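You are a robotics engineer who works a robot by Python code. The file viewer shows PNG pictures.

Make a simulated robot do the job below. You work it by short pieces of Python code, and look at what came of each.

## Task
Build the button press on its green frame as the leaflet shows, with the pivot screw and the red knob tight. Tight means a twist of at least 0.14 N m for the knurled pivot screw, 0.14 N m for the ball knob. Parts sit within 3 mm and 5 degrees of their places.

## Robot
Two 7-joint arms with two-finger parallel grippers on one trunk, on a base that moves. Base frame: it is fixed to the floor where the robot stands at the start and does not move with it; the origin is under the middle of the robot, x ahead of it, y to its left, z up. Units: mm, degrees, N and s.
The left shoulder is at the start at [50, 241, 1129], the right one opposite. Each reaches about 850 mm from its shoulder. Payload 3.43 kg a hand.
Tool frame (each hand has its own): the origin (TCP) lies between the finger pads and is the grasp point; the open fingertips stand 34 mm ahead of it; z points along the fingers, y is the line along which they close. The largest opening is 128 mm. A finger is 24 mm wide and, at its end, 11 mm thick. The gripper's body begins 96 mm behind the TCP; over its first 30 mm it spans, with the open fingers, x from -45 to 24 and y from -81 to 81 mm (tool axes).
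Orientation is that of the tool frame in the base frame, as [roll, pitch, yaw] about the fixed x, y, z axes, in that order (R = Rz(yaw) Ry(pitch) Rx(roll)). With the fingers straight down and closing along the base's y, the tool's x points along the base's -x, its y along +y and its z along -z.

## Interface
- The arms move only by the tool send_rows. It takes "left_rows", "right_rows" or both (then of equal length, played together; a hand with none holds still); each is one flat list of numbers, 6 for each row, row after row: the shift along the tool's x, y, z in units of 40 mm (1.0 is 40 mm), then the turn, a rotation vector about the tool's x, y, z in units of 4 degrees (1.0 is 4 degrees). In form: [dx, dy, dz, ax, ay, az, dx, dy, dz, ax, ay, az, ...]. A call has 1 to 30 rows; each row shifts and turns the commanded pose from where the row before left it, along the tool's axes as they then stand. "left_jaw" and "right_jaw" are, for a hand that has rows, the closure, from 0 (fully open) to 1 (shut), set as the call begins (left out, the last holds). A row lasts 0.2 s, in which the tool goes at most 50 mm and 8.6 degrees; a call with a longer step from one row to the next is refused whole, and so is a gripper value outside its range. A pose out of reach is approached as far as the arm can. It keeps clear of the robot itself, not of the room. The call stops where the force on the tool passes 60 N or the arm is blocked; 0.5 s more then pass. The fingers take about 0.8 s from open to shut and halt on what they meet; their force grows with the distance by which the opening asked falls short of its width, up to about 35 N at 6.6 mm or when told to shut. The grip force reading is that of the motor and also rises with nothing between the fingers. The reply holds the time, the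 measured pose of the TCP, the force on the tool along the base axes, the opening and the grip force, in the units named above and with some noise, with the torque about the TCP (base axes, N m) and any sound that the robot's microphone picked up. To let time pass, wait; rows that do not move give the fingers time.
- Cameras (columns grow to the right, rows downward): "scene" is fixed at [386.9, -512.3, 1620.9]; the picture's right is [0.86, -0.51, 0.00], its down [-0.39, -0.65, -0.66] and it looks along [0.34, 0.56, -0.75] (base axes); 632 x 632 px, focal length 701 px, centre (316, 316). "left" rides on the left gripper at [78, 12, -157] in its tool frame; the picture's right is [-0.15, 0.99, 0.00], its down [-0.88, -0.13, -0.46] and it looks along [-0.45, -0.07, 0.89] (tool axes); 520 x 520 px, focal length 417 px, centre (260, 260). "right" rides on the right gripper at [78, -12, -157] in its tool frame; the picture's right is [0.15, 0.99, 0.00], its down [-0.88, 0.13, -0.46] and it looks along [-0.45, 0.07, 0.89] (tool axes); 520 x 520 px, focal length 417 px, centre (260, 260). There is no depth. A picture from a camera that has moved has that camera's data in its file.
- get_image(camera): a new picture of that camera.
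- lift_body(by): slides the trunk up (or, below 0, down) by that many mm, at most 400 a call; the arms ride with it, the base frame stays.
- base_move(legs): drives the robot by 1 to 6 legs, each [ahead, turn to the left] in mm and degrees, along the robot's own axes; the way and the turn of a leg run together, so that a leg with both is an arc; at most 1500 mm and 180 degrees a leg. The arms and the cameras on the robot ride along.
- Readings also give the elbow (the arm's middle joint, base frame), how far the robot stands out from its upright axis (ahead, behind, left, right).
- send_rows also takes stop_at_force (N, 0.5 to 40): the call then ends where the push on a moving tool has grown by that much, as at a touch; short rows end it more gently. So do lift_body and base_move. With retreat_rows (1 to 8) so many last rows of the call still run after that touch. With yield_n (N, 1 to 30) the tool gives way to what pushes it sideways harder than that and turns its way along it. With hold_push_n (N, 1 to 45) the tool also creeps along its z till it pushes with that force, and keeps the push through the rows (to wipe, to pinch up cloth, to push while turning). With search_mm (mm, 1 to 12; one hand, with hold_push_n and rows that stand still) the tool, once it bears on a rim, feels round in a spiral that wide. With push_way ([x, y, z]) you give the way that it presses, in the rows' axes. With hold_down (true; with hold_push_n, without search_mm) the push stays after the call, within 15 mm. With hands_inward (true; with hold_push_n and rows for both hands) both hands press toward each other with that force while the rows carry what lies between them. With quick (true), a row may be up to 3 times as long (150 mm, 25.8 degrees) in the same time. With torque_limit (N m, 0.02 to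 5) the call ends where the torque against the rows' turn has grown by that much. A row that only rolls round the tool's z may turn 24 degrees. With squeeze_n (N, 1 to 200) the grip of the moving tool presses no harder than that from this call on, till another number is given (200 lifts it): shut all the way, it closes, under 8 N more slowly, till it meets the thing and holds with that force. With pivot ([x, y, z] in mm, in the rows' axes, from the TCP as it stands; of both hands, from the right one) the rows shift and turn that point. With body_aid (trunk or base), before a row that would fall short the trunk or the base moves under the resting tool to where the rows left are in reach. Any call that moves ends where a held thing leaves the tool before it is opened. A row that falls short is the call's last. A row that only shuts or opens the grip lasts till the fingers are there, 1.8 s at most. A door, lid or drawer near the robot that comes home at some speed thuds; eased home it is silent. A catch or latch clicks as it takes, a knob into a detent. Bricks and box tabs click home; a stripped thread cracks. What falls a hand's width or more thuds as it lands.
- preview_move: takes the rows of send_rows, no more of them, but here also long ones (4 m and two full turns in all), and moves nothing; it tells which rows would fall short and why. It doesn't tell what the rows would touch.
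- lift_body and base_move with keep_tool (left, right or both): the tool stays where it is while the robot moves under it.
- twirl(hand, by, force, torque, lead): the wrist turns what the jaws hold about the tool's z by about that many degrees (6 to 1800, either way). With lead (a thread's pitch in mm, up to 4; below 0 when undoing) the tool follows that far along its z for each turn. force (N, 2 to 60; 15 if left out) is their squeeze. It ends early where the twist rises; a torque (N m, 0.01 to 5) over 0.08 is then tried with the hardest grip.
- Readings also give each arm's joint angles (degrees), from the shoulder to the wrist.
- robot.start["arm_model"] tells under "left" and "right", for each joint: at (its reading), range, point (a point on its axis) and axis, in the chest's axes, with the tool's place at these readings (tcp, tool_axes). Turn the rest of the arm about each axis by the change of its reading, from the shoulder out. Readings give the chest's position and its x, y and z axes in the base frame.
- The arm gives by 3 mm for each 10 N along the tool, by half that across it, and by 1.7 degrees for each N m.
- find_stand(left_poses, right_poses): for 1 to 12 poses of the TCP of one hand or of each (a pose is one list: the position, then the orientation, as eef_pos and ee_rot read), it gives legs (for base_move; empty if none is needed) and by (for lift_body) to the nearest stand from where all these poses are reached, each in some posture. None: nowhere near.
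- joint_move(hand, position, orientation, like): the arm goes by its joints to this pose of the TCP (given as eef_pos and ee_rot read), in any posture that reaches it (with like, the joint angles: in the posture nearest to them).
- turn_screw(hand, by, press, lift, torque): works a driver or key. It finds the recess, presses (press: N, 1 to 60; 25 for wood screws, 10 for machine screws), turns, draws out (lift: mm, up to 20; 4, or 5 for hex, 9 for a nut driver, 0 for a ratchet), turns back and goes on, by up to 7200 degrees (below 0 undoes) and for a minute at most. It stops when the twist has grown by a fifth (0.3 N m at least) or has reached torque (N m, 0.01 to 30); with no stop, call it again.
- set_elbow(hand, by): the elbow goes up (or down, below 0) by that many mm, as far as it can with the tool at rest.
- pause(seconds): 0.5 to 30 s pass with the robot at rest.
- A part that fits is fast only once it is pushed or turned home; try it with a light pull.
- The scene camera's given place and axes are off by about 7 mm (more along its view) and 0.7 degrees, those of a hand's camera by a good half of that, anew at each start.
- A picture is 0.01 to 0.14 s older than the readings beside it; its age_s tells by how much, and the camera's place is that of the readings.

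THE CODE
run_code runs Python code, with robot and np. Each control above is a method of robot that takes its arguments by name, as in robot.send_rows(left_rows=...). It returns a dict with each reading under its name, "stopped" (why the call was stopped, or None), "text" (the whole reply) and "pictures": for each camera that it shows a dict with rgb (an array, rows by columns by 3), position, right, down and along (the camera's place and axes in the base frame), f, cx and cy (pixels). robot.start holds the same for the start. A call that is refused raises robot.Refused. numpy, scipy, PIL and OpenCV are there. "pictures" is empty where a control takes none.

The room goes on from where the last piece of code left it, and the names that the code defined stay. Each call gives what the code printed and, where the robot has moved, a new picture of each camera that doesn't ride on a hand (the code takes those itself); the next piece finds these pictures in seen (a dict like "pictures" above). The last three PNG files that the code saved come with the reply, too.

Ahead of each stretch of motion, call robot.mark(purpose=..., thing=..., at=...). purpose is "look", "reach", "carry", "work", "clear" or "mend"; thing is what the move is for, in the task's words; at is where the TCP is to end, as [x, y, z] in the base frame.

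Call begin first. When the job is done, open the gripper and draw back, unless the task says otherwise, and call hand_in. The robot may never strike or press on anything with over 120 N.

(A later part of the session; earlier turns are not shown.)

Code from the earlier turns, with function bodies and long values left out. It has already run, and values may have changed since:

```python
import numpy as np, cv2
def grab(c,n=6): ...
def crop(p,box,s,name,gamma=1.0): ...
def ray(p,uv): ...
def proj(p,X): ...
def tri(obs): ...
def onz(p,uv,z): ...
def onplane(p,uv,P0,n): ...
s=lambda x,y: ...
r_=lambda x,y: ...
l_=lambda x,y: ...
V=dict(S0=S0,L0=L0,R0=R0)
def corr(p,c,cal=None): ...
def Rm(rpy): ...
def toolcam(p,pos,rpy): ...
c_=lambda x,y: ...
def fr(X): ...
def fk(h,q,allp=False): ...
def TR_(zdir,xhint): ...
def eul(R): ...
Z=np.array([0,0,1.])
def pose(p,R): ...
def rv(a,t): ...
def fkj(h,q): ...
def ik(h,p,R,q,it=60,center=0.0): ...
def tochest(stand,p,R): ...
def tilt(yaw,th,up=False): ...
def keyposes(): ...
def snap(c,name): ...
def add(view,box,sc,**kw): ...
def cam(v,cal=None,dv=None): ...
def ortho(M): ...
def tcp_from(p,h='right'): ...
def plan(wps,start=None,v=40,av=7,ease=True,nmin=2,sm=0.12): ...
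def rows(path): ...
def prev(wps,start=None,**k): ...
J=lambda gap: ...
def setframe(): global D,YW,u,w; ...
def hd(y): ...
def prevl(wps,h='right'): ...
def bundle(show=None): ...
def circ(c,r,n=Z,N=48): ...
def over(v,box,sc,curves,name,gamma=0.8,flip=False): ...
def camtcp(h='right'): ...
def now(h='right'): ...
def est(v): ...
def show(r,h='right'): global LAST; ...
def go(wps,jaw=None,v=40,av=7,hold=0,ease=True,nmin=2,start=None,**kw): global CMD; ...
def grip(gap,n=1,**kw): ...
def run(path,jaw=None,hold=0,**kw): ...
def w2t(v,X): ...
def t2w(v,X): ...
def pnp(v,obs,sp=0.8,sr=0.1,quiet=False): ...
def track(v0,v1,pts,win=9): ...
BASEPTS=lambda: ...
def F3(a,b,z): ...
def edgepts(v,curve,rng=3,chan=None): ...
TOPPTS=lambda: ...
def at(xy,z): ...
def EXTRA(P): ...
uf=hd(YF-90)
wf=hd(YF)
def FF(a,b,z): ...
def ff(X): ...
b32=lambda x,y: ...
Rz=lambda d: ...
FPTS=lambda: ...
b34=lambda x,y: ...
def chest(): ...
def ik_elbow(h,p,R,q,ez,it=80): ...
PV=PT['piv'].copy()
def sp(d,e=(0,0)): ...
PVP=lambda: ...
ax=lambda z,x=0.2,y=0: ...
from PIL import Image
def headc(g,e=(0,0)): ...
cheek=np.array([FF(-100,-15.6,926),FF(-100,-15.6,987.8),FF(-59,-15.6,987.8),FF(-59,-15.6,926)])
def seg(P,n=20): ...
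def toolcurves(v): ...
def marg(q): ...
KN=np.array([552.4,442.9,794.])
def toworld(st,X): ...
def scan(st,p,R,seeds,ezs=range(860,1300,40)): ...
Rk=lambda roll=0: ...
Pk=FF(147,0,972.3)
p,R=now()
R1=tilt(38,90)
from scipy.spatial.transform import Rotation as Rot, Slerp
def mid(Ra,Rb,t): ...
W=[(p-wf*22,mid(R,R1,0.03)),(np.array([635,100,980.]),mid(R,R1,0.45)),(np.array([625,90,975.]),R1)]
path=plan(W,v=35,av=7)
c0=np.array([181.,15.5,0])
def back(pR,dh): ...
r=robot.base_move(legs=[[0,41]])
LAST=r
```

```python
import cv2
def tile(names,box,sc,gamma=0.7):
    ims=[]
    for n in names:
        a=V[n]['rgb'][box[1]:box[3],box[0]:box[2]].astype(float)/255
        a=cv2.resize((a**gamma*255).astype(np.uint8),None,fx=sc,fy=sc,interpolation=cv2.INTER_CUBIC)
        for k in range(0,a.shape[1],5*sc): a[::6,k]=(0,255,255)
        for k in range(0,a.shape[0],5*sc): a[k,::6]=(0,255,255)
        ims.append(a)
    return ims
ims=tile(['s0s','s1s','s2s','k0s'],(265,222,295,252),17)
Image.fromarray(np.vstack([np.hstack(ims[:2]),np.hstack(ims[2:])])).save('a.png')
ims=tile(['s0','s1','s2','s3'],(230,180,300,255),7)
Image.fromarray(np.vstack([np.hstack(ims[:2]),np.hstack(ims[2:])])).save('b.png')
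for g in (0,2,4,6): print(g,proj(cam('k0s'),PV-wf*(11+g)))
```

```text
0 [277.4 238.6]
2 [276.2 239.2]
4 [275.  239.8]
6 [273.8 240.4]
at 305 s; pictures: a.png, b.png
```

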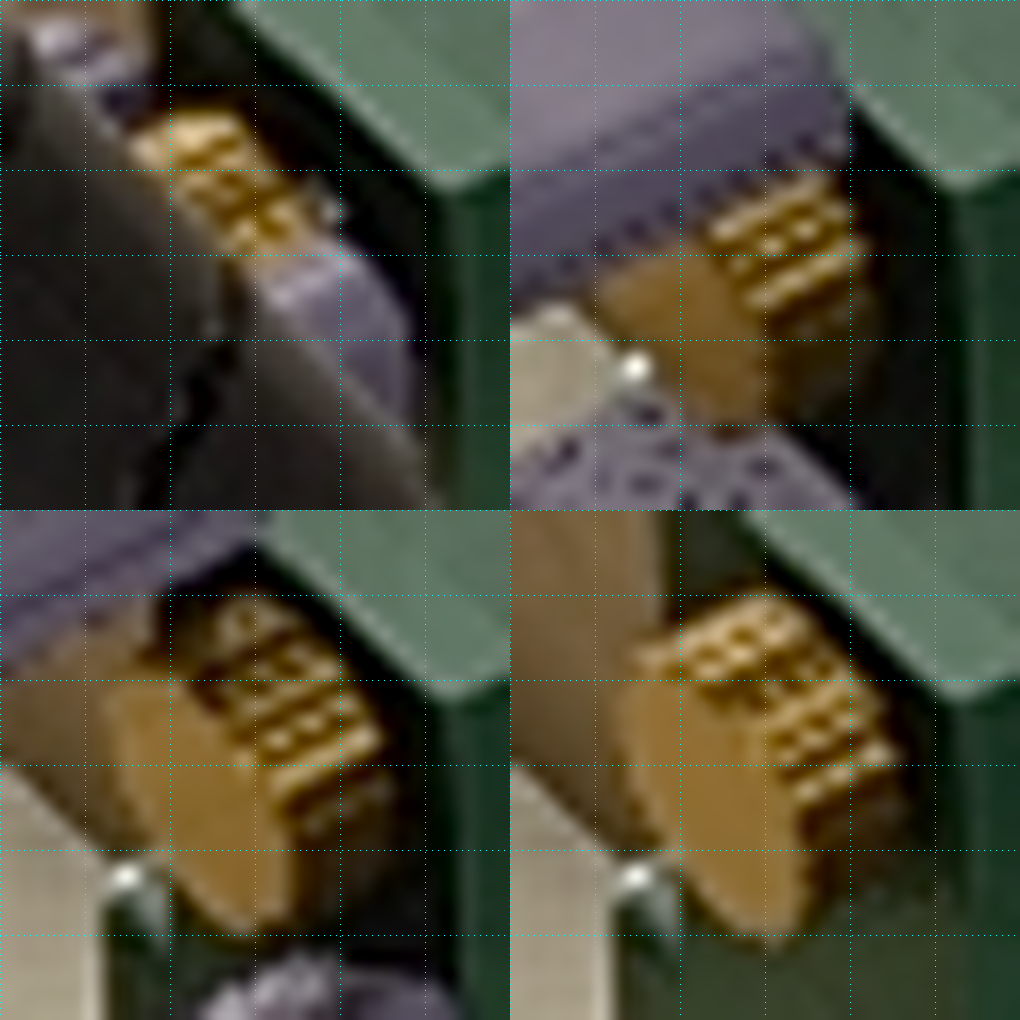

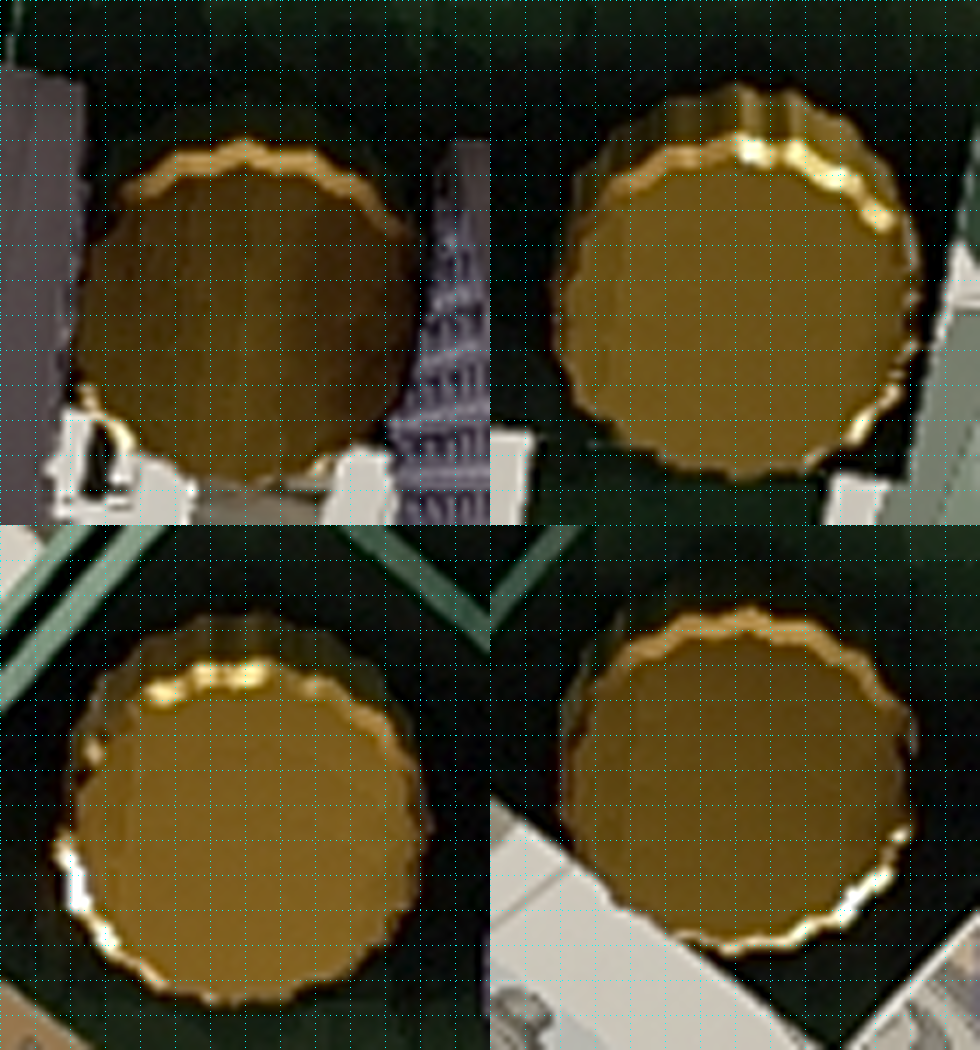

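```python
Rp=tilt(79,90)
robot.mark(purpose='reach',thing='red ball knob',at=[552.4,442.9,817])
r=go([(np.array([535,426,915.]),Rp),(KN+Z*72,Rp)],v=32,hold=1)
snap('right','k1'); snap('scene','k1s')
Image.fromarray(V['k1']['rgb']).resize((1040,1040)).save('a.png')
over('k1',(200,110,330,240),8,[circ(KN,16,(cam('k1')['position']-KN)/np.linalg.norm(cam('k1')['position']-KN)) if isinstance(cam('k1'),dict) else circ(KN,16)],'b.png')
```

```text
aim [552.4 442.9 866. ] [-180.    0. -101.]
t 306.8 stop None | cam [550.1 442.1 864.8] [ 180.    -0.2 -101.1] | read [551.2 441.1 865. ] [ 179.9   -0.1 -101.1] 
  F [ 1.   0.1 -0.6] T [0.02, 0.02, 0.0] gap 51.9 grip 0.2 q [ 88.4   5.2 -92.2  56.6  90.1 -87.2  24.2] elbow [ 600.6  145.3 1119. ] chest [ 181.6   17.5 1126.8]
  > right joints allow a turn about the tool's z of: [140.0, -190.0]
at 307 s; pictures: scene, a.png, b.png
```

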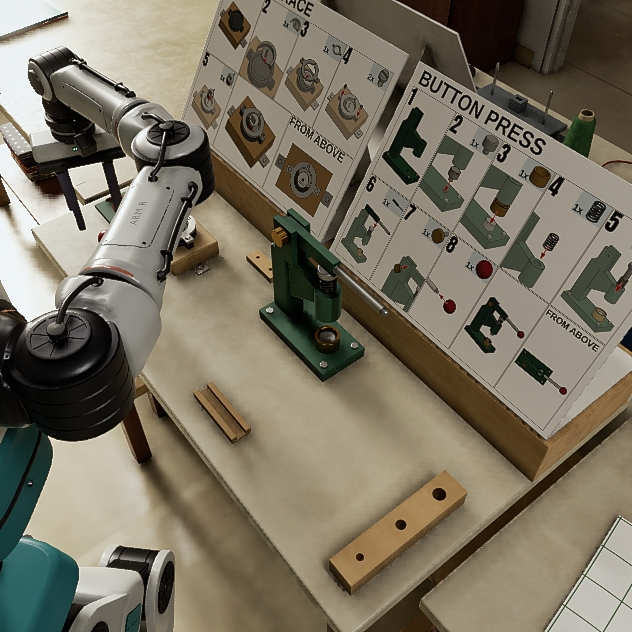

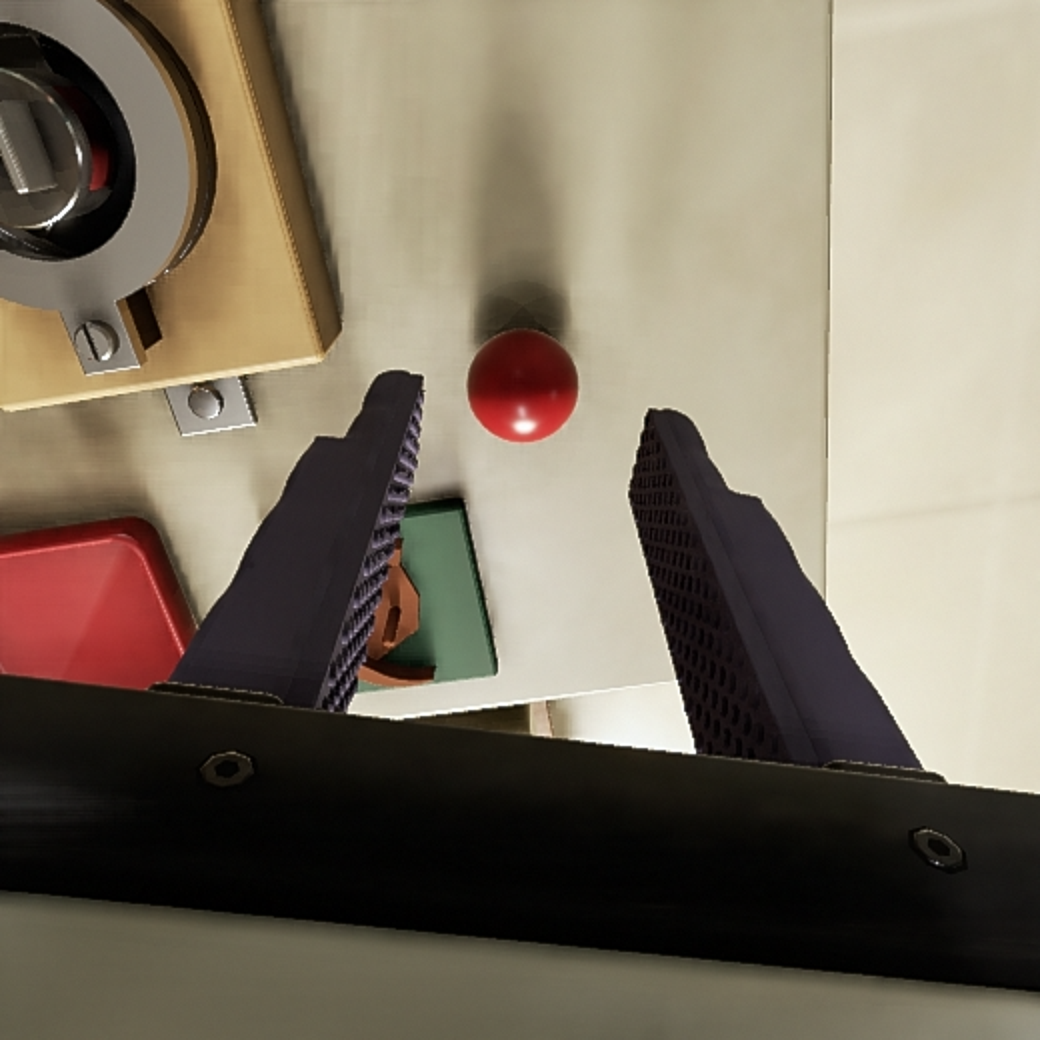

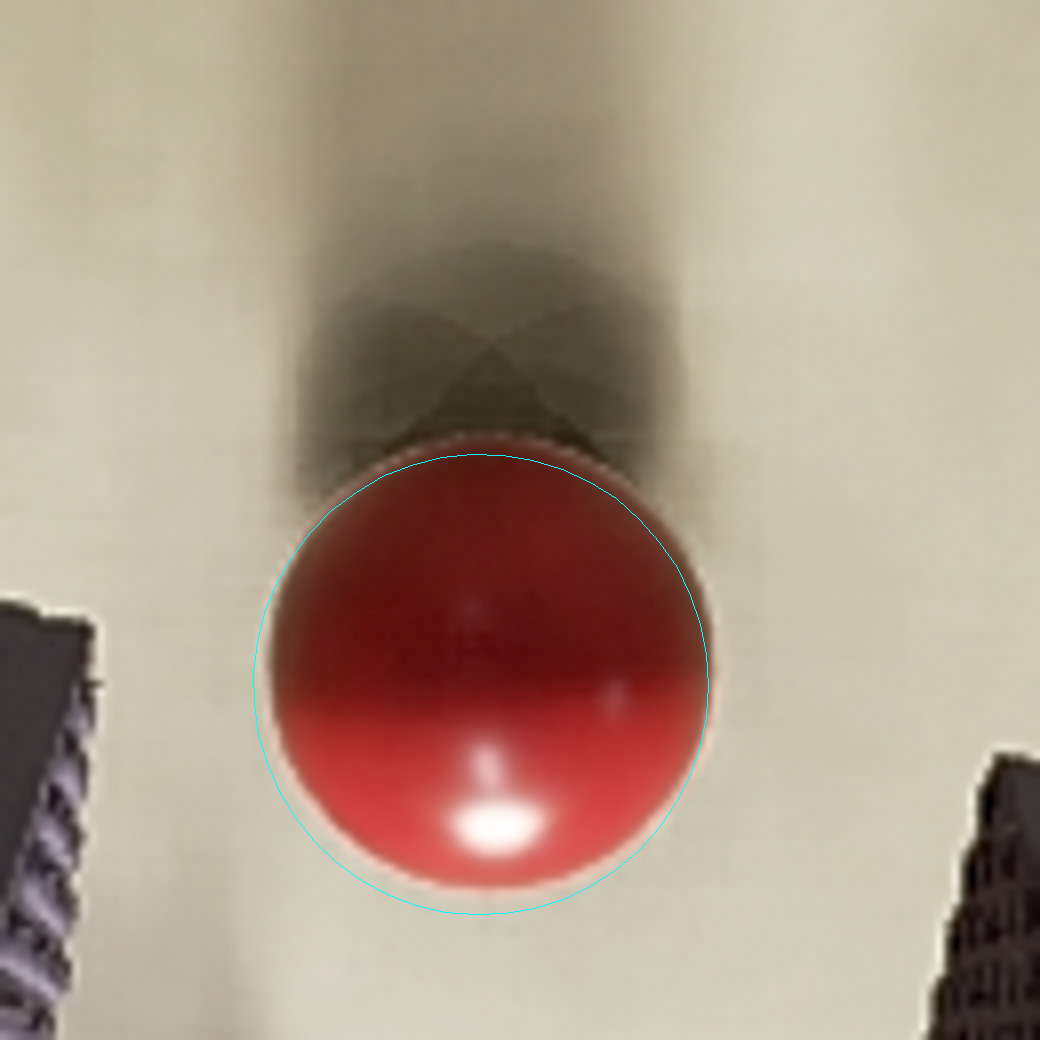

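```python
from scipy.ndimage import map_coordinates
from scipy.optimize import least_squares
c=cam('k1'); print(type(c), c.keys() if isinstance(c,dict) else '')
def rayd(c,uv):
    uv=np.atleast_2d(uv)
    d=np.array(c['along'])[None]+np.outer((uv[:,0]-c['cx'])/c['f'],c['right'])+np.outer((uv[:,1]-c['cy'])/c['f'],c['down'])
    return d/np.linalg.norm(d,axis=1)[:,None]
# pixel convention check
X=onz(c,(100.,200.),800); d=rayd(c,(100.,200.))[0]; print((X-c['position'])/np.linalg.norm(X-c['position'])-d)
def redness(v):
    a=V[v]['rgb'].astype(float)
    return (a[...,0]-a[...,1])/(a.sum(2)/3+25)
def ballfit(v,uv0,rp,angs=None,off=0.5,chan=None,w=3):
    c=cam(v); a=V[v]['rgb'].astype(float); pts=[]
    for t in np.radians(angs if angs is not None else np.arange(0,360,6)):
        rr=np.arange(rp-w,rp+w,0.1)
        xs=uv0[0]+rr*np.cos(t); ys=uv0[1]+rr*np.sin(t)
        pr=np.stack([map_coordinates(a[...,k],[ys-off,xs-off],order=1) for k in range(3)],1)
        s=pr[:,1] if chan is None else pr@np.array(chan)
        g=np.abs(np.gradient(s)); 
        if g.max()<1.2: continue
        k=g>0.5*g.max()
        r_=(rr[k]*g[k]).sum()/g[k].sum()
        pts.append((uv0[0]+r_*np.cos(t),uv0[1]+r_*np.sin(t)))
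    pts=np.array(pts); D=rayd(c,pts)
    f=lambda x:(np.arccos(D@rayd(c,x[:2])[0])-x[2])*c['f']
    s=least_squares(f,[*uv0,rp/c['f']],loss='soft_l1',f_scale=0.2)
    return s.x[:2],s.x[2],rayd(c,s.x[:2])[0],np.std(s.fun),len(pts)
BF={}
for v,uv,rp in (('k1',(261.5,192.5),28),('kL',(370.5,162.3),13),('s3s',(107.3,238.7),9.3)):
    o=ballfit(v,uv,rp); BF[v]=o
    cc=cam(v)
    print(v,o[0],o[1]*cc['f'],round(o[3],2),o[4])
    for z in (790,793,796):
        X=onz(cc,o[0],z); print('   ',X,'R',round(np.linalg.norm(X-cc['position'])*np.sin(o[1]),2))
```

```text
<class 'dict'> dict_keys(['position', 'right', 'down', 'along', 'f', 'cx', 'cy', 'age_s', 'rgb'])
[0. 0. 0.]
k1 [261.4 193.3] 27.37846325235587 0.22 58
    [551.7 442.7 790. ] R 15.81
    [551.7 441.8 793. ] R 15.6
    [551.6 440.8 796. ] R 15.39
kL [370.  162.6] 11.850703034227378 0.3 60
    [553.8 442.5 790. ] R 15.48
    [553.  441.6 793. ] R 15.39
    [552.3 440.8 796. ] R 15.3
s3s [107.4 239. ] 8.550568665125855 0.47 60
    [552.6 443.5 790. ] R 15.46
    [552.  440.1 793. ] R 15.41
    [551.4 436.6 796. ] R 15.35
at 307 s; pictures: none, as the robot has not moved
```

```python
KN=np.array([551.7,441.8,793.])
p,R=est('k1'); print(p, w2t('k1',KN))
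r=go([(KN+Z*24.8,Rp)],v=16,hold=1,start=(p,R),nmin=4)
snap('right','k2')
Image.fromarray(V['k2']['rgb']).resize((1040,1040)).save('a.png')
u=proj(cam('k2'),KN); print(u)
o=ballfit('k2',u,34,w=5); BF['k2']=o; print(o)
def tray(v,uv):
    c=cam(v); d=rayd(c,uv)[0]; p,R=est(v)
    return R.T@(c['position']-p),R.T@d
for v in ('k1','k2'):
    o_,d_=tray(v,BF[v][0])
    for Rb in (15.5,15.75,16): print(v,Rb,o_+d_*Rb/np.sin(BF[v][1]), t2w(v,o_+d_*Rb/np.sin(BF[v][1])))
```

```text
[550.1 442.1 864.8] [-0.3 -1.6 71.8]
aim [551.7 441.8 817.8] [-180.    0. -101.]
t 307.9 stop None | cam [552.6 441.  817.7] [ 180.     0.2 -101.2] | read [552.9 442.5 818.6] [ 179.9    0.3 -101. ] 
  F [ 0.2 -0.1  0.1] T [0.0, 0.04, 0.0] gap 51.9 grip 0.0 q [ 83.7   4.8 -93.4  55.2  86.9 -83.   23.6] elbow [ 598.3  147.9 1092. ] chest [ 181.7   17.6 1126.8]
  > right joints allow a turn about the tool's z of: [150.0, -190.0]
[267.4 227.1]
(array([266. , 224.9]), np.float64(0.08117616905670316), array([ 0. ,  0.4, -0.9]), np.float64(0.19322545813398095), 57)
k1 15.5 [ 0.3 -1.7 70.3] [551.6 441.3 794.5]
k1 15.75 [-0.9 -1.5 73.9] [551.7 442.5 790.8]
k1 16 [-2.1 -1.3 77.6] [551.7 443.6 787.2]
k2 15.5 [ 1.3  0.1 22.6] [552.3 439.8 795.1]
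k2 15.75 [ 0.2  0.3 25.5] [552.3 441.  792.3]
k2 16 [-1.   0.5 28.3] [552.3 442.2 789.4]
at 308 s; pictures: scene, a.png
```

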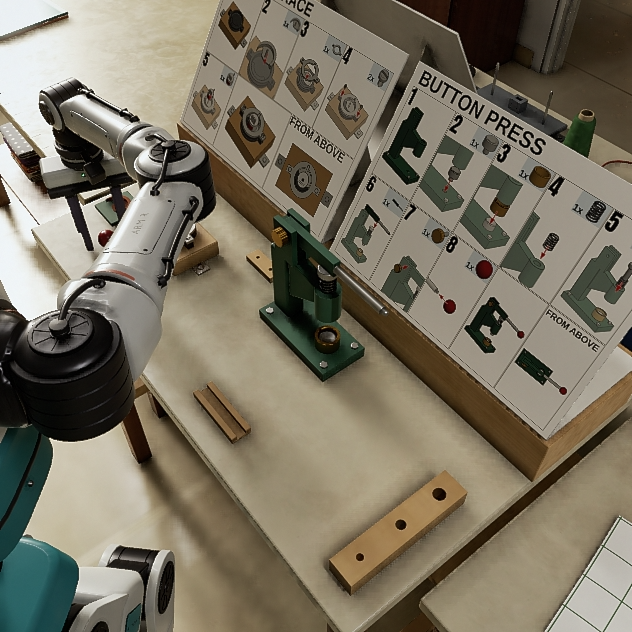

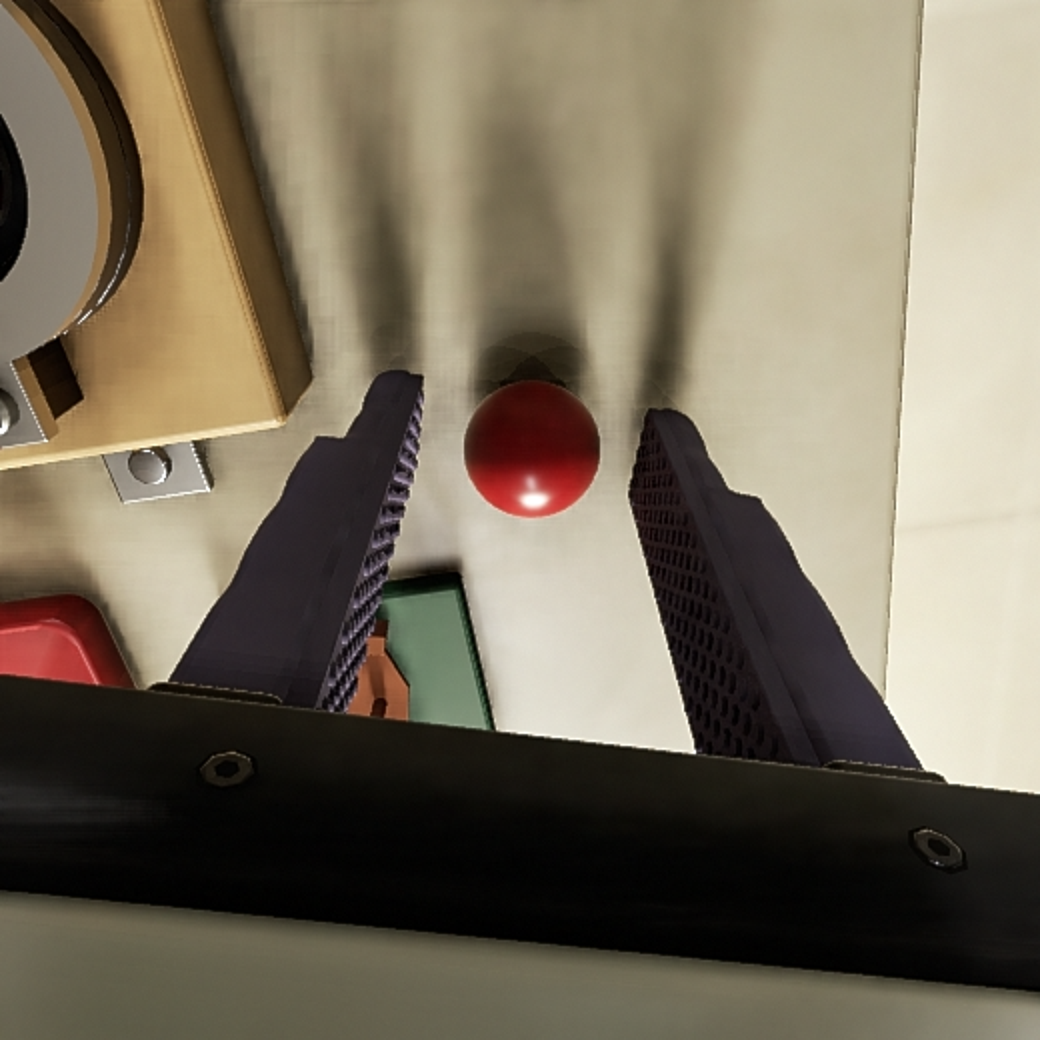

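```python
r=grip(0,squeeze_n=7)
r=grip(0,squeeze_n=200)
snap('right','k3')
Image.fromarray(V['k3']['rgb']).resize((1040,1040)).save('a.png')
angs=np.r_[np.arange(45,150,5),np.arange(225,330,5)]
o=ballfit('k3',(266,225),34,w=4,angs=angs); BF['k3']=o; print(o)
o_,d_=tray('k3',o[0])
for Rb in (15.5,15.75,16): print(Rb,o_+d_*Rb/np.sin(o[1]))
```

```text
t 310.4 stop None | cam [552.6 441.  817.8] [-180.     0.2 -101.1] | read [552.8 442.4 818.7] [-180.     0.2 -101. ] 
  F [0.2 1.  0.4] T [0.0, 0.02, -0.03] gap 30.8 grip 7.9 q [ 83.7   4.8 -93.4  55.2  86.9 -83.   23.6] elbow [ 598.3  147.9 1092. ] chest [ 181.7   17.6 1126.8]
  > right joints allow a turn about the tool's z of: [150.0, -190.0]
t 310.9 stop None | cam [552.6 441.  817.6] [ 180.     0.2 -101.1] | read [552.8 442.4 818.6] [-180.     0.2 -101. ] 
  F [-0.5  0.1 -0.2] T [-0.03, -0.02, 0.03] gap 29.7 grip 34.5 q [ 83.7   4.8 -93.4  55.2  86.9 -83.   23.6] elbow [ 598.3  147.9 1092. ] chest [ 181.7   17.6 1126.8]
  > right joints allow a turn about the tool's z of: [150.0, -190.0]
(array([265.1, 224.7]), np.float64(0.08099207539657291), array([ 0. ,  0.4, -0.9]), np.float64(0.47606944171939036), 39)
15.5 [ 1.2 -0.3 23.1]
15.75 [ 0.  -0.1 25.9]
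16 [-1.1  0.1 28.8]
at 311 s; pictures: scene, a.png
```

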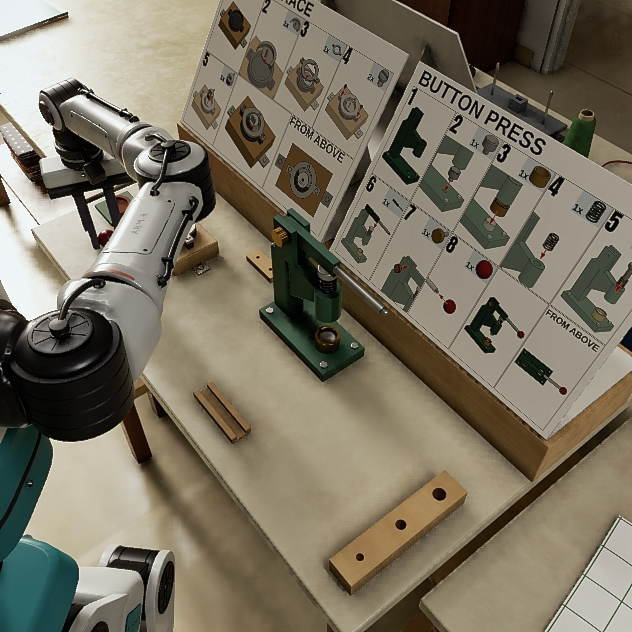

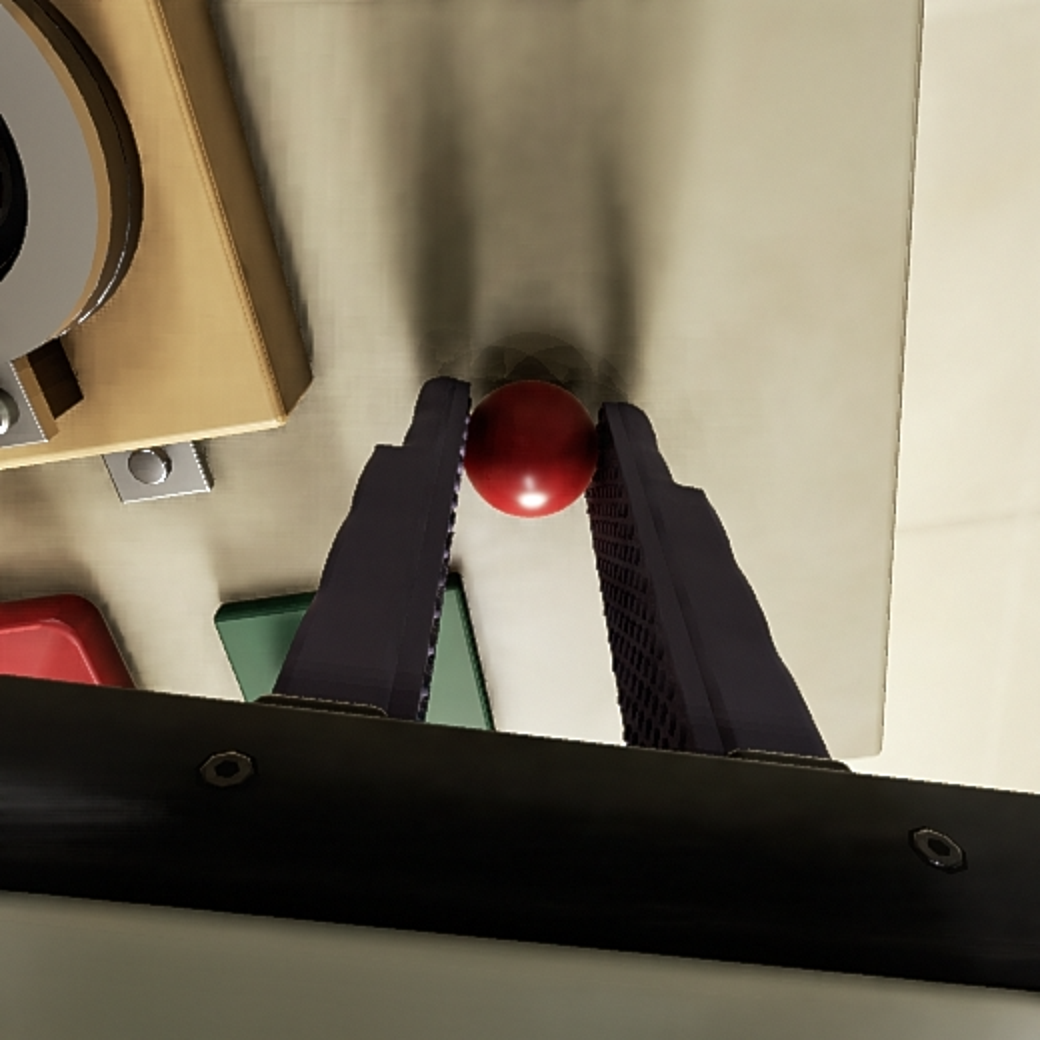

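```python
p,R=now()
Rend=Rk(-10)
W=[(p+Z*45,Rp),(np.array([585,310,905.]),mid(Rp,Rend,0.08)),(np.array([612,100,950.]),mid(Rp,Rend,0.35)),(np.array([665,-100,972.]),mid(Rp,Rend,0.75)),(FF(215,0,972.3),Rend)]
path=plan(W,v=38,av=7)
print(len(path))
print(robot.preview_move(right_rows=rows(path))['text'])
ST=(181.6,17.5,51.8,1126.8)
sh=toworld(ST,np.array([50,-241.1,0]))
def handpts():
    P=[[x,y,z] for x in (-45,24) for y in (-81,81) for z in (-96,-160)]+[[105,-12,-165],[0,0,-236],[0,0,40],[12,27,34],[-12,27,34],[12,-27,34],[-12,-27,34],[-75,0,-110]]
    return np.array(P,float)
for pp,RR in path:
    w=pp-RR[:,2]*236
    H=np.array([ff(pp+RR@h) for h in handpts()])
    # distance to press box (a -110..120,b -30..30,z 780..990)
    d=np.maximum(np.maximum(np.array([-110,-30,780])-H,H-np.array([120,30,990])),0)
    print(pp,round(np.linalg.norm(w-sh)),'press',round(np.linalg.norm(d,axis=1).min()),'minz',round(H[:,2].min()),'maxb',round(H[:,1].max()))
```

```text
24
right hand would fall short: row 12, 13, 14, 15, 16 (row 12: joint 4 at its end (1 is at the shoulder); short by 6.0 mm and 1.0 degrees; another posture of the arm reaches the last pose; with body_aid the robot looks for a place from which the rows are in reach)
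[552.7 441.7 818.1] 559 press 247 minz 778 maxb -55
[552.7 441.7 834.6] 557 press 247 minz 795 maxb -55
[552.7 441.7 861.2] 556 press 250 minz 821 maxb -55
[555.8 430.5 876.5] 539 press 238 minz 837 maxb -54
[564.4 398.5 887.3] 503 press 208 minz 847 maxb -50
[574.9 356.8 895.6] 461 press 172 minz 856 maxb -45
[583.8 316.7 903.4] 421 press 129 minz 864 maxb -42
[589.2 283.5 911.8] 381 press 93 minz 872 maxb -42
[593.5 250.  920.1] 340 press 60 minz 881 maxb -44
[597.3 216.3 928. ] 303 press 39 minz 890 maxb -46
[600.9 182.5 935.3] 269 press 40 minz 898 maxb -48
[604.8 148.6 942. ] 241 press 42 minz 906 maxb -50
[609.5 114.9 947.7] 221 press 43 minz 912 maxb -50
[615.3  81.  952.7] 211 press 41 minz 918 maxb -51
[621.6  45.2 957.8] 216 press 37 minz 924 maxb -50
[628.7   8.7 962.6] 235 press 32 minz 930 maxb -49
[637.  -26.8 966.7] 266 press 42 minz 936 maxb -46
[647.  -59.8 969.9] 303 press 53 minz 941 maxb -40
[658.9 -88.7 971.7] 342 press 44 minz 944 maxb -30
[ 674.4 -112.6  972.1] 382 press 32 minz 928 maxb -16
[ 699.1 -133.8  972.2] 426 press 19 minz 909 maxb 9
[ 730.9 -152.3  972.3] 474 press 33 minz 891 maxb 40
[ 759.3 -165.   972.3] 512 press 48 minz 878 maxb 69
[ 774.  -170.6  972.3] 531 press 55 minz 871 maxb 84
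at 311 s; pictures: scene
```

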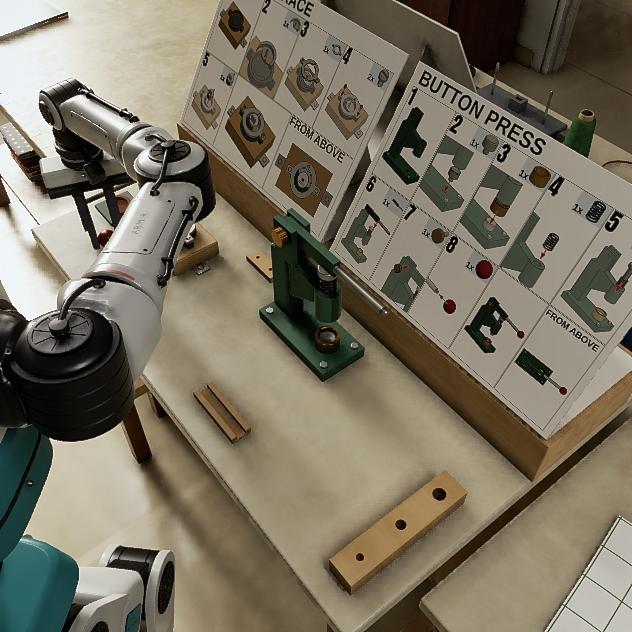

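```python
def chk(path):
    for pp,RR in path:
        w=pp-RR[:,2]*236
        H=np.array([ff(pp+RR@h) for h in handpts()])
        d=np.maximum(np.maximum(np.array([-110,-30,780])-H,H-np.array([120,30,990])),0)
        print(pp,round(np.linalg.norm(w-sh)),'press',round(np.linalg.norm(d,axis=1).min()),'minz',round(H[:,2].min()),'maxb',round(H[:,1].max()))
W=[(p+Z*40,Rp),(np.array([598,310,965.]),mid(Rp,Rend,0.06)),(np.array([660,110,1050.]),mid(Rp,Rend,0.3)),(np.array([715,-90,1045.]),mid(Rp,Rend,0.68)),(FF(215,0,972.3),Rend)]
path=plan(W,v=38,av=7)
print(len(path))
print(robot.preview_move(right_rows=rows(path))['text'])
chk(path)
```

```text
24
every row is in reach
[552.7 441.7 818.1] 559 press 247 minz 778 maxb -55
[552.7 441.7 834.4] 557 press 247 minz 794 maxb -55
[552.8 441.4 862.4] 555 press 249 minz 822 maxb -55
[557.5 428.1 890.3] 538 press 239 minz 850 maxb -52
[567.5 399.5 914.8] 509 press 218 minz 875 maxb -46
[580.1 363.  936.6] 476 press 182 minz 897 maxb -39
[592.7 326.  956.2] 445 press 150 minz 916 maxb -31
[603.2 294.1 974.4] 416 press 126 minz 935 maxb -26
[613.5 262.1 993.6] 385 press 112 minz 954 maxb -21
[ 624.   229.  1012.6] 359 press 92 minz 974 maxb -16
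[ 634.5  195.1 1029.3] 336 press 62 minz 991 maxb -11
[ 645.   160.6 1042.1] 318 press 38 minz 1005 maxb -7
[ 655.4  125.7 1049.2] 304 press 34 minz 1013 maxb -2
[ 665.5   89.9 1049.9] 293 press 31 minz 1015 maxb 2
[ 675.2   50.8 1049.6] 290 press 28 minz 1015 maxb 5
[ 684.7   10.3 1048.9] 300 press 27 minz 1015 maxb 8
[ 694.4  -28.8 1047.9] 321 press 28 minz 1016 maxb 11
[ 704.7  -63.8 1046.5] 350 press 29 minz 1016 maxb 16
[ 715.9  -91.9 1044.8] 382 press 30 minz 1016 maxb 25
[ 728.3 -115.3 1037.3] 414 press 28 minz 1001 maxb 37
[ 741.6 -136.3 1021.7] 449 press 28 minz 964 maxb 50
[ 755.9 -154.2 1000.8] 486 press 37 minz 922 maxb 64
[ 767.8 -165.8  981.9] 516 press 50 minz 888 maxb 77
[ 774.  -170.6  972.3] 531 press 55 minz 871 maxb 84
at 311 s; pictures: scene
```

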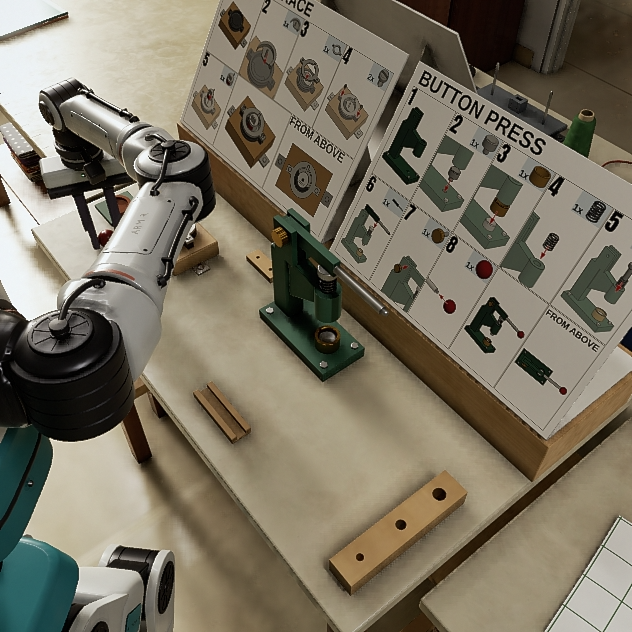

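```python
for cen in (0.0,0.5):
    q=np.array(LAST['right_joint angles'],float)
    print('center',cen)
    for i,(pp,RR) in enumerate(path):
        pc,Rc=tochest(ST,pp,RR)
        q,e,m,pts=ik('right',pc,Rc,q,center=cen)
        el=toworld(ST,pts[3])
        if i%2==0 or i==len(path)-1: print(i,q,round(e,1),el,ff(el))
```

```text
center 0.0
0 [ 83.6   4.9 -93.4  55.4  86.9 -83.   23.7] 0.0 [ 598.1  146.  1091. ] [-120.5 -136.2 1091. ]
2 [ 87.6   5.7 -91.6  57.2  88.9 -87.   24.3] 0.0 [ 602.6  144.5 1113.4] [-118.5 -131.9 1113.4]
4 [ 92.3  17.3 -89.1  74.7  90.6 -89.8  29.6] 0.0 [ 646.2   99.4 1139.2] [ -68.5  -94.2 1139.2]
6 [ 95.9  33.2 -86.4  94.   93.  -92.2  32.6] 0.0 [ 688.6   24.  1155.6] [  11.5  -61.1 1155.6]
8 [ 98.7  48.9 -82.3 109.4  94.9 -91.8  31.4] 0.0 [ 708.9  -59.3 1162.3] [  96.6  -51.1 1162.3]
10 [101.   66.2 -76.9 120.8  98.9 -90.6  24.8] 0.0 [ 704.9 -153.6 1158.5] [ 189.8  -66.5 1158.5]
12 [101.9  85.6 -72.3 127.8 104.8 -87.3  11.9] 0.0 [ 668.8 -250.8 1141.5] [ 281.8 -114.1 1141.5]
14 [102.4 111.  -73.6 131.  113.8 -77.7 -13. ] 0.1 [ 577.5 -348.3 1112.2] [ 367.6 -216.5 1112.2]
16 [108.4 130.4 -81.3 124.  125.7 -77.8 -42.5] 0.1 [ 487.7 -385.6 1070.8] [ 393.8 -310.2 1070.8]
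18 [115.7 137.4 -87.9 110.2 134.4 -85.2 -63.2] 0.1 [ 458.5 -383.5 1034.4] [ 388.1 -338.9 1034.4]
20 [124.  138.  -97.4  92.9 141.  -93.2 -80.4] 0.0 [ 466.2 -370.  1003.2] [ 375.7 -329.6 1003.2]
22 [ 134.   134.6 -108.8   72.3  145.7 -103.1  -95.4] 0.0 [ 497.8 -348.9  980.1] [ 358.5 -295.7  980.1]
23 [ 137.   133.3 -111.8   66.9  146.6 -105.8  -98.6] 0.0 [ 508.6 -342.2  976. ] [ 353.2 -284.2  976. ]
center 0.5
0 [ 83.7   4.9 -93.6  55.4  87.1 -82.8  23.7] 0.0 [ 598.1  146.  1091.5] [-120.6 -136.2 1091.5]
2 [ 88.1   5.7 -92.5  57.2  89.8 -86.5  24.3] 0.0 [ 602.6  144.7 1115.7] [-118.7 -131.9 1115.7]
4 [ 93.8  17.3 -91.5  74.7  92.5 -88.3  29.5] 0.0 [ 645.9   99.2 1146.3] [ -68.3  -94.5 1146.3]
6 [ 99.2  33.3 -90.9  94.   95.6 -89.3  32.4] 0.0 [ 687.6   22.3 1169.7] [  13.1  -62.4 1169.7]
8 [104.1  49.2 -89.1 109.4  97.4 -88.2  31. ] 0.0 [ 706.7  -63.5 1180.1] [ 100.5  -53.8 1180.1]
10 [108.3  66.7 -85.3 120.8 100.5 -87.6  24.3] 0.0 [ 702.  -158.8 1172.6] [ 194.6  -70.  1172.6]
12 [110.4  85.8 -81.  127.8 105.1 -86.6  11.8] 0.0 [ 667.9 -252.1 1144.5] [ 283.  -115.2 1144.5]
14 [110.4 110.4 -79.7 131.  112.3 -80.4 -11.8] 0.0 [ 583.1 -343.2 1098.9] [ 363.2 -210.4 1098.9]
16 [114.3 129.9 -83.6 124.  123.3 -81.1 -40.3] 0.0 [ 494.7 -379.5 1053. ] [ 388.6 -302.5 1053. ]
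18 [119.5 137.3 -88.4 110.2 132.3 -87.3 -61.2] 0.0 [ 463.  -378.3 1021.8] [ 383.5 -333.8 1021.8]
20 [125.3 138.1 -97.3  92.9 140.1 -93.8 -79.7] 0.0 [ 467.4 -367.8  999. ] [ 373.7 -328.2  999. ]
22 [ 133.2  134.4 -109.1   72.3  146.5 -102.7  -96. ] 0.0 [ 497.4 -350.5  982.8] [ 360.2 -296.2  982.8]
23 [ 135.6  132.9 -112.4   66.9  148.  -105.2  -99.5] 0.0 [ 508.1 -344.9  980.2] [ 355.8 -285.   980.2]
at 311 s; pictures: none, as the robot has not moved
```

```python
robot.mark(purpose='carry',thing='red ball knob',at=[float(x) for x in FF(150,0,972.3)])
r=run(path,hold=2)
snap('right','m0'); snap('scene','m0s')
Image.fromarray(V['m0']['rgb']).resize((1040,1040)).save('a.png')
crop(V['m0s'],(350,270,470,390),8,'b.png',0.8)
```

```text
25 rows, aim [ 774.  -170.6  972.3] [-90.  80.   7.]
t 316.0 stop None | cam [ 775.7 -170.3  973.6] [-89.7  80.    7.6] | read [ 776.4 -170.7  973.1] [-89.7  79.8   7.7] 
  F [ 0.4 -0.3  0.3] T [-0.04, 0.01, -0.01] gap 29.7 grip 34.4 q [ 140.2  133.3 -111.    66.   144.  -107.5  -96.8] elbow [ 511.6 -337.   968.8] chest [ 181.4   18.  1124.6]
  > right joints allow a turn about the tool's z of: [280.0, -80.0]
at 316 s; pictures: scene, a.png, b.png
```

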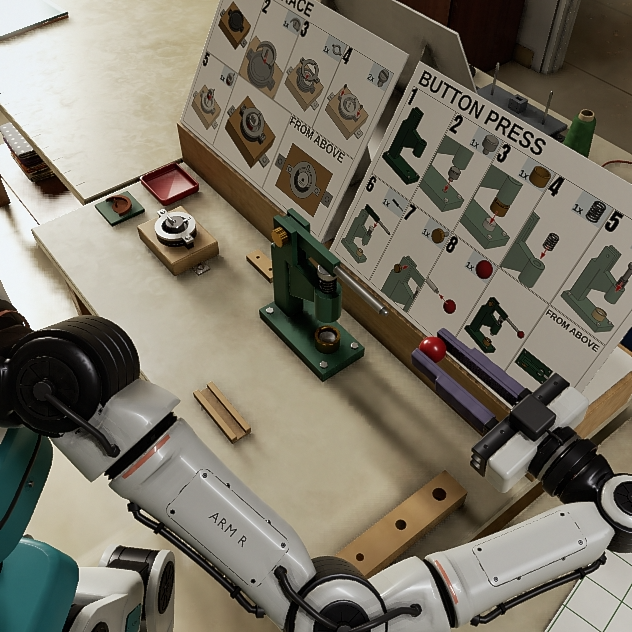

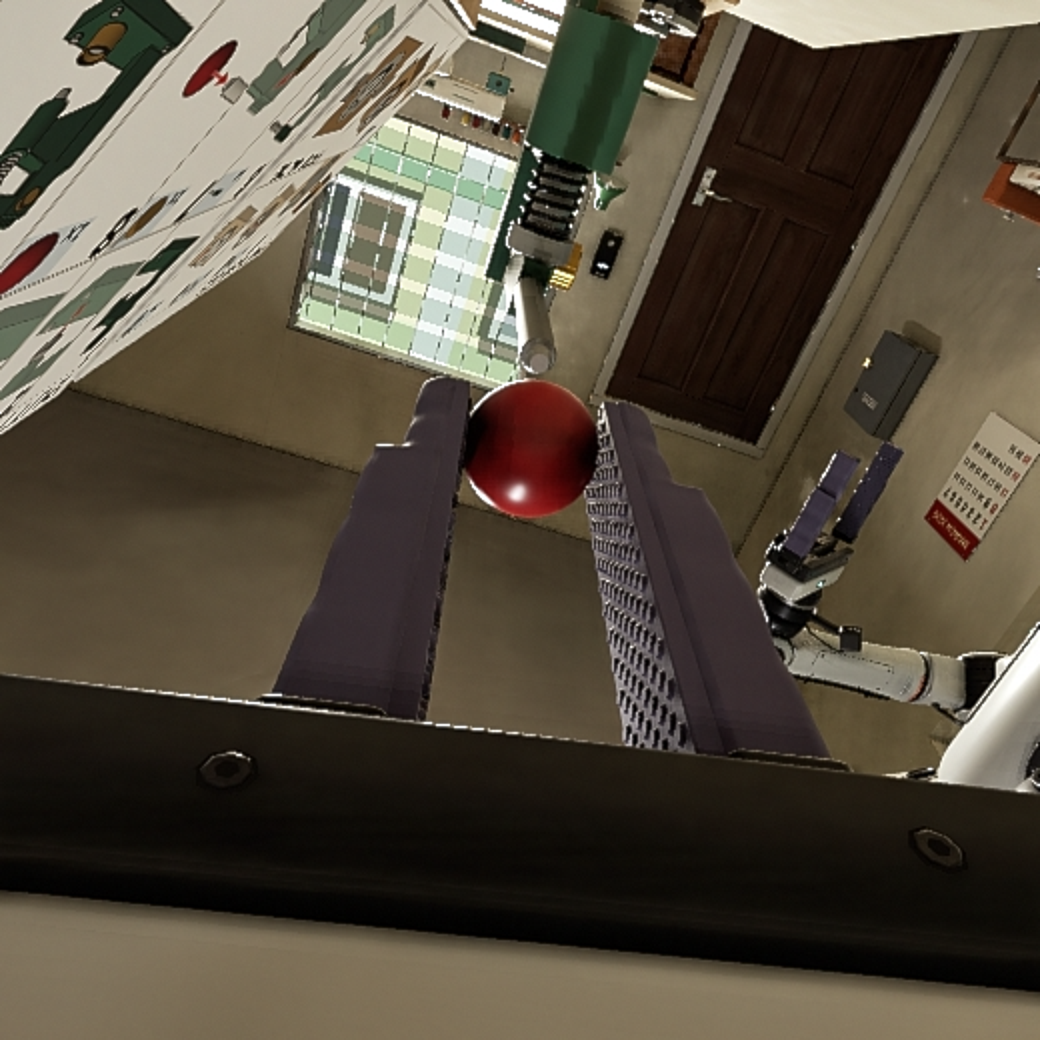

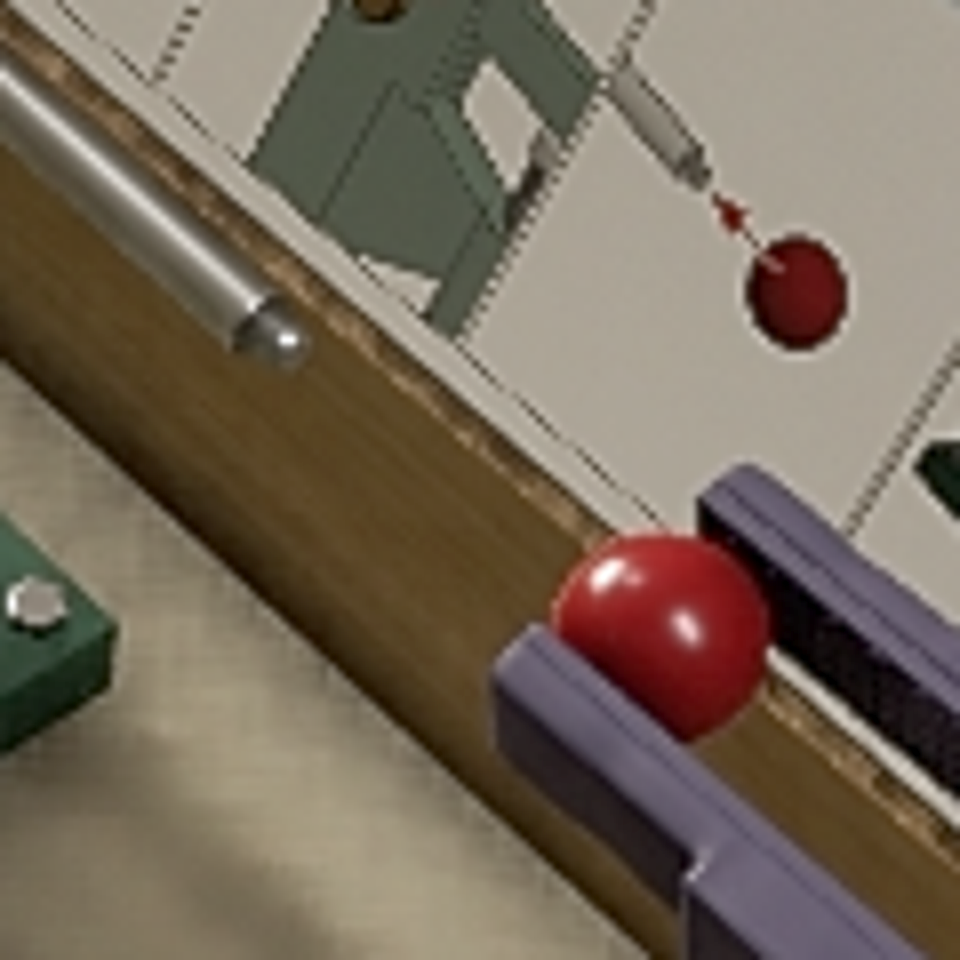

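```python
def lev(tip=115,b=0,z=972.3,sl=7):
    c=lambda a:FF(a,b,z)
    return [circ(c(tip),3,uf),circ(c(tip-1),4,uf),circ(c(tip-sl),6,uf),circ(c(tip-sl),4,uf),circ(c(19),6,uf)]
over('m0',(240,115,310,200),12,lev()+headc(0)+[seg(cheek)],'a.png',gamma=0.7)
over('m0s',(370,296,400,326),30,lev(),'b.png',gamma=0.7)
crop(V['m0'],(255,162,285,192),30,'c.png',0.7)
```

```text
at 316 s; pictures: a.png, b.png, c.png
```

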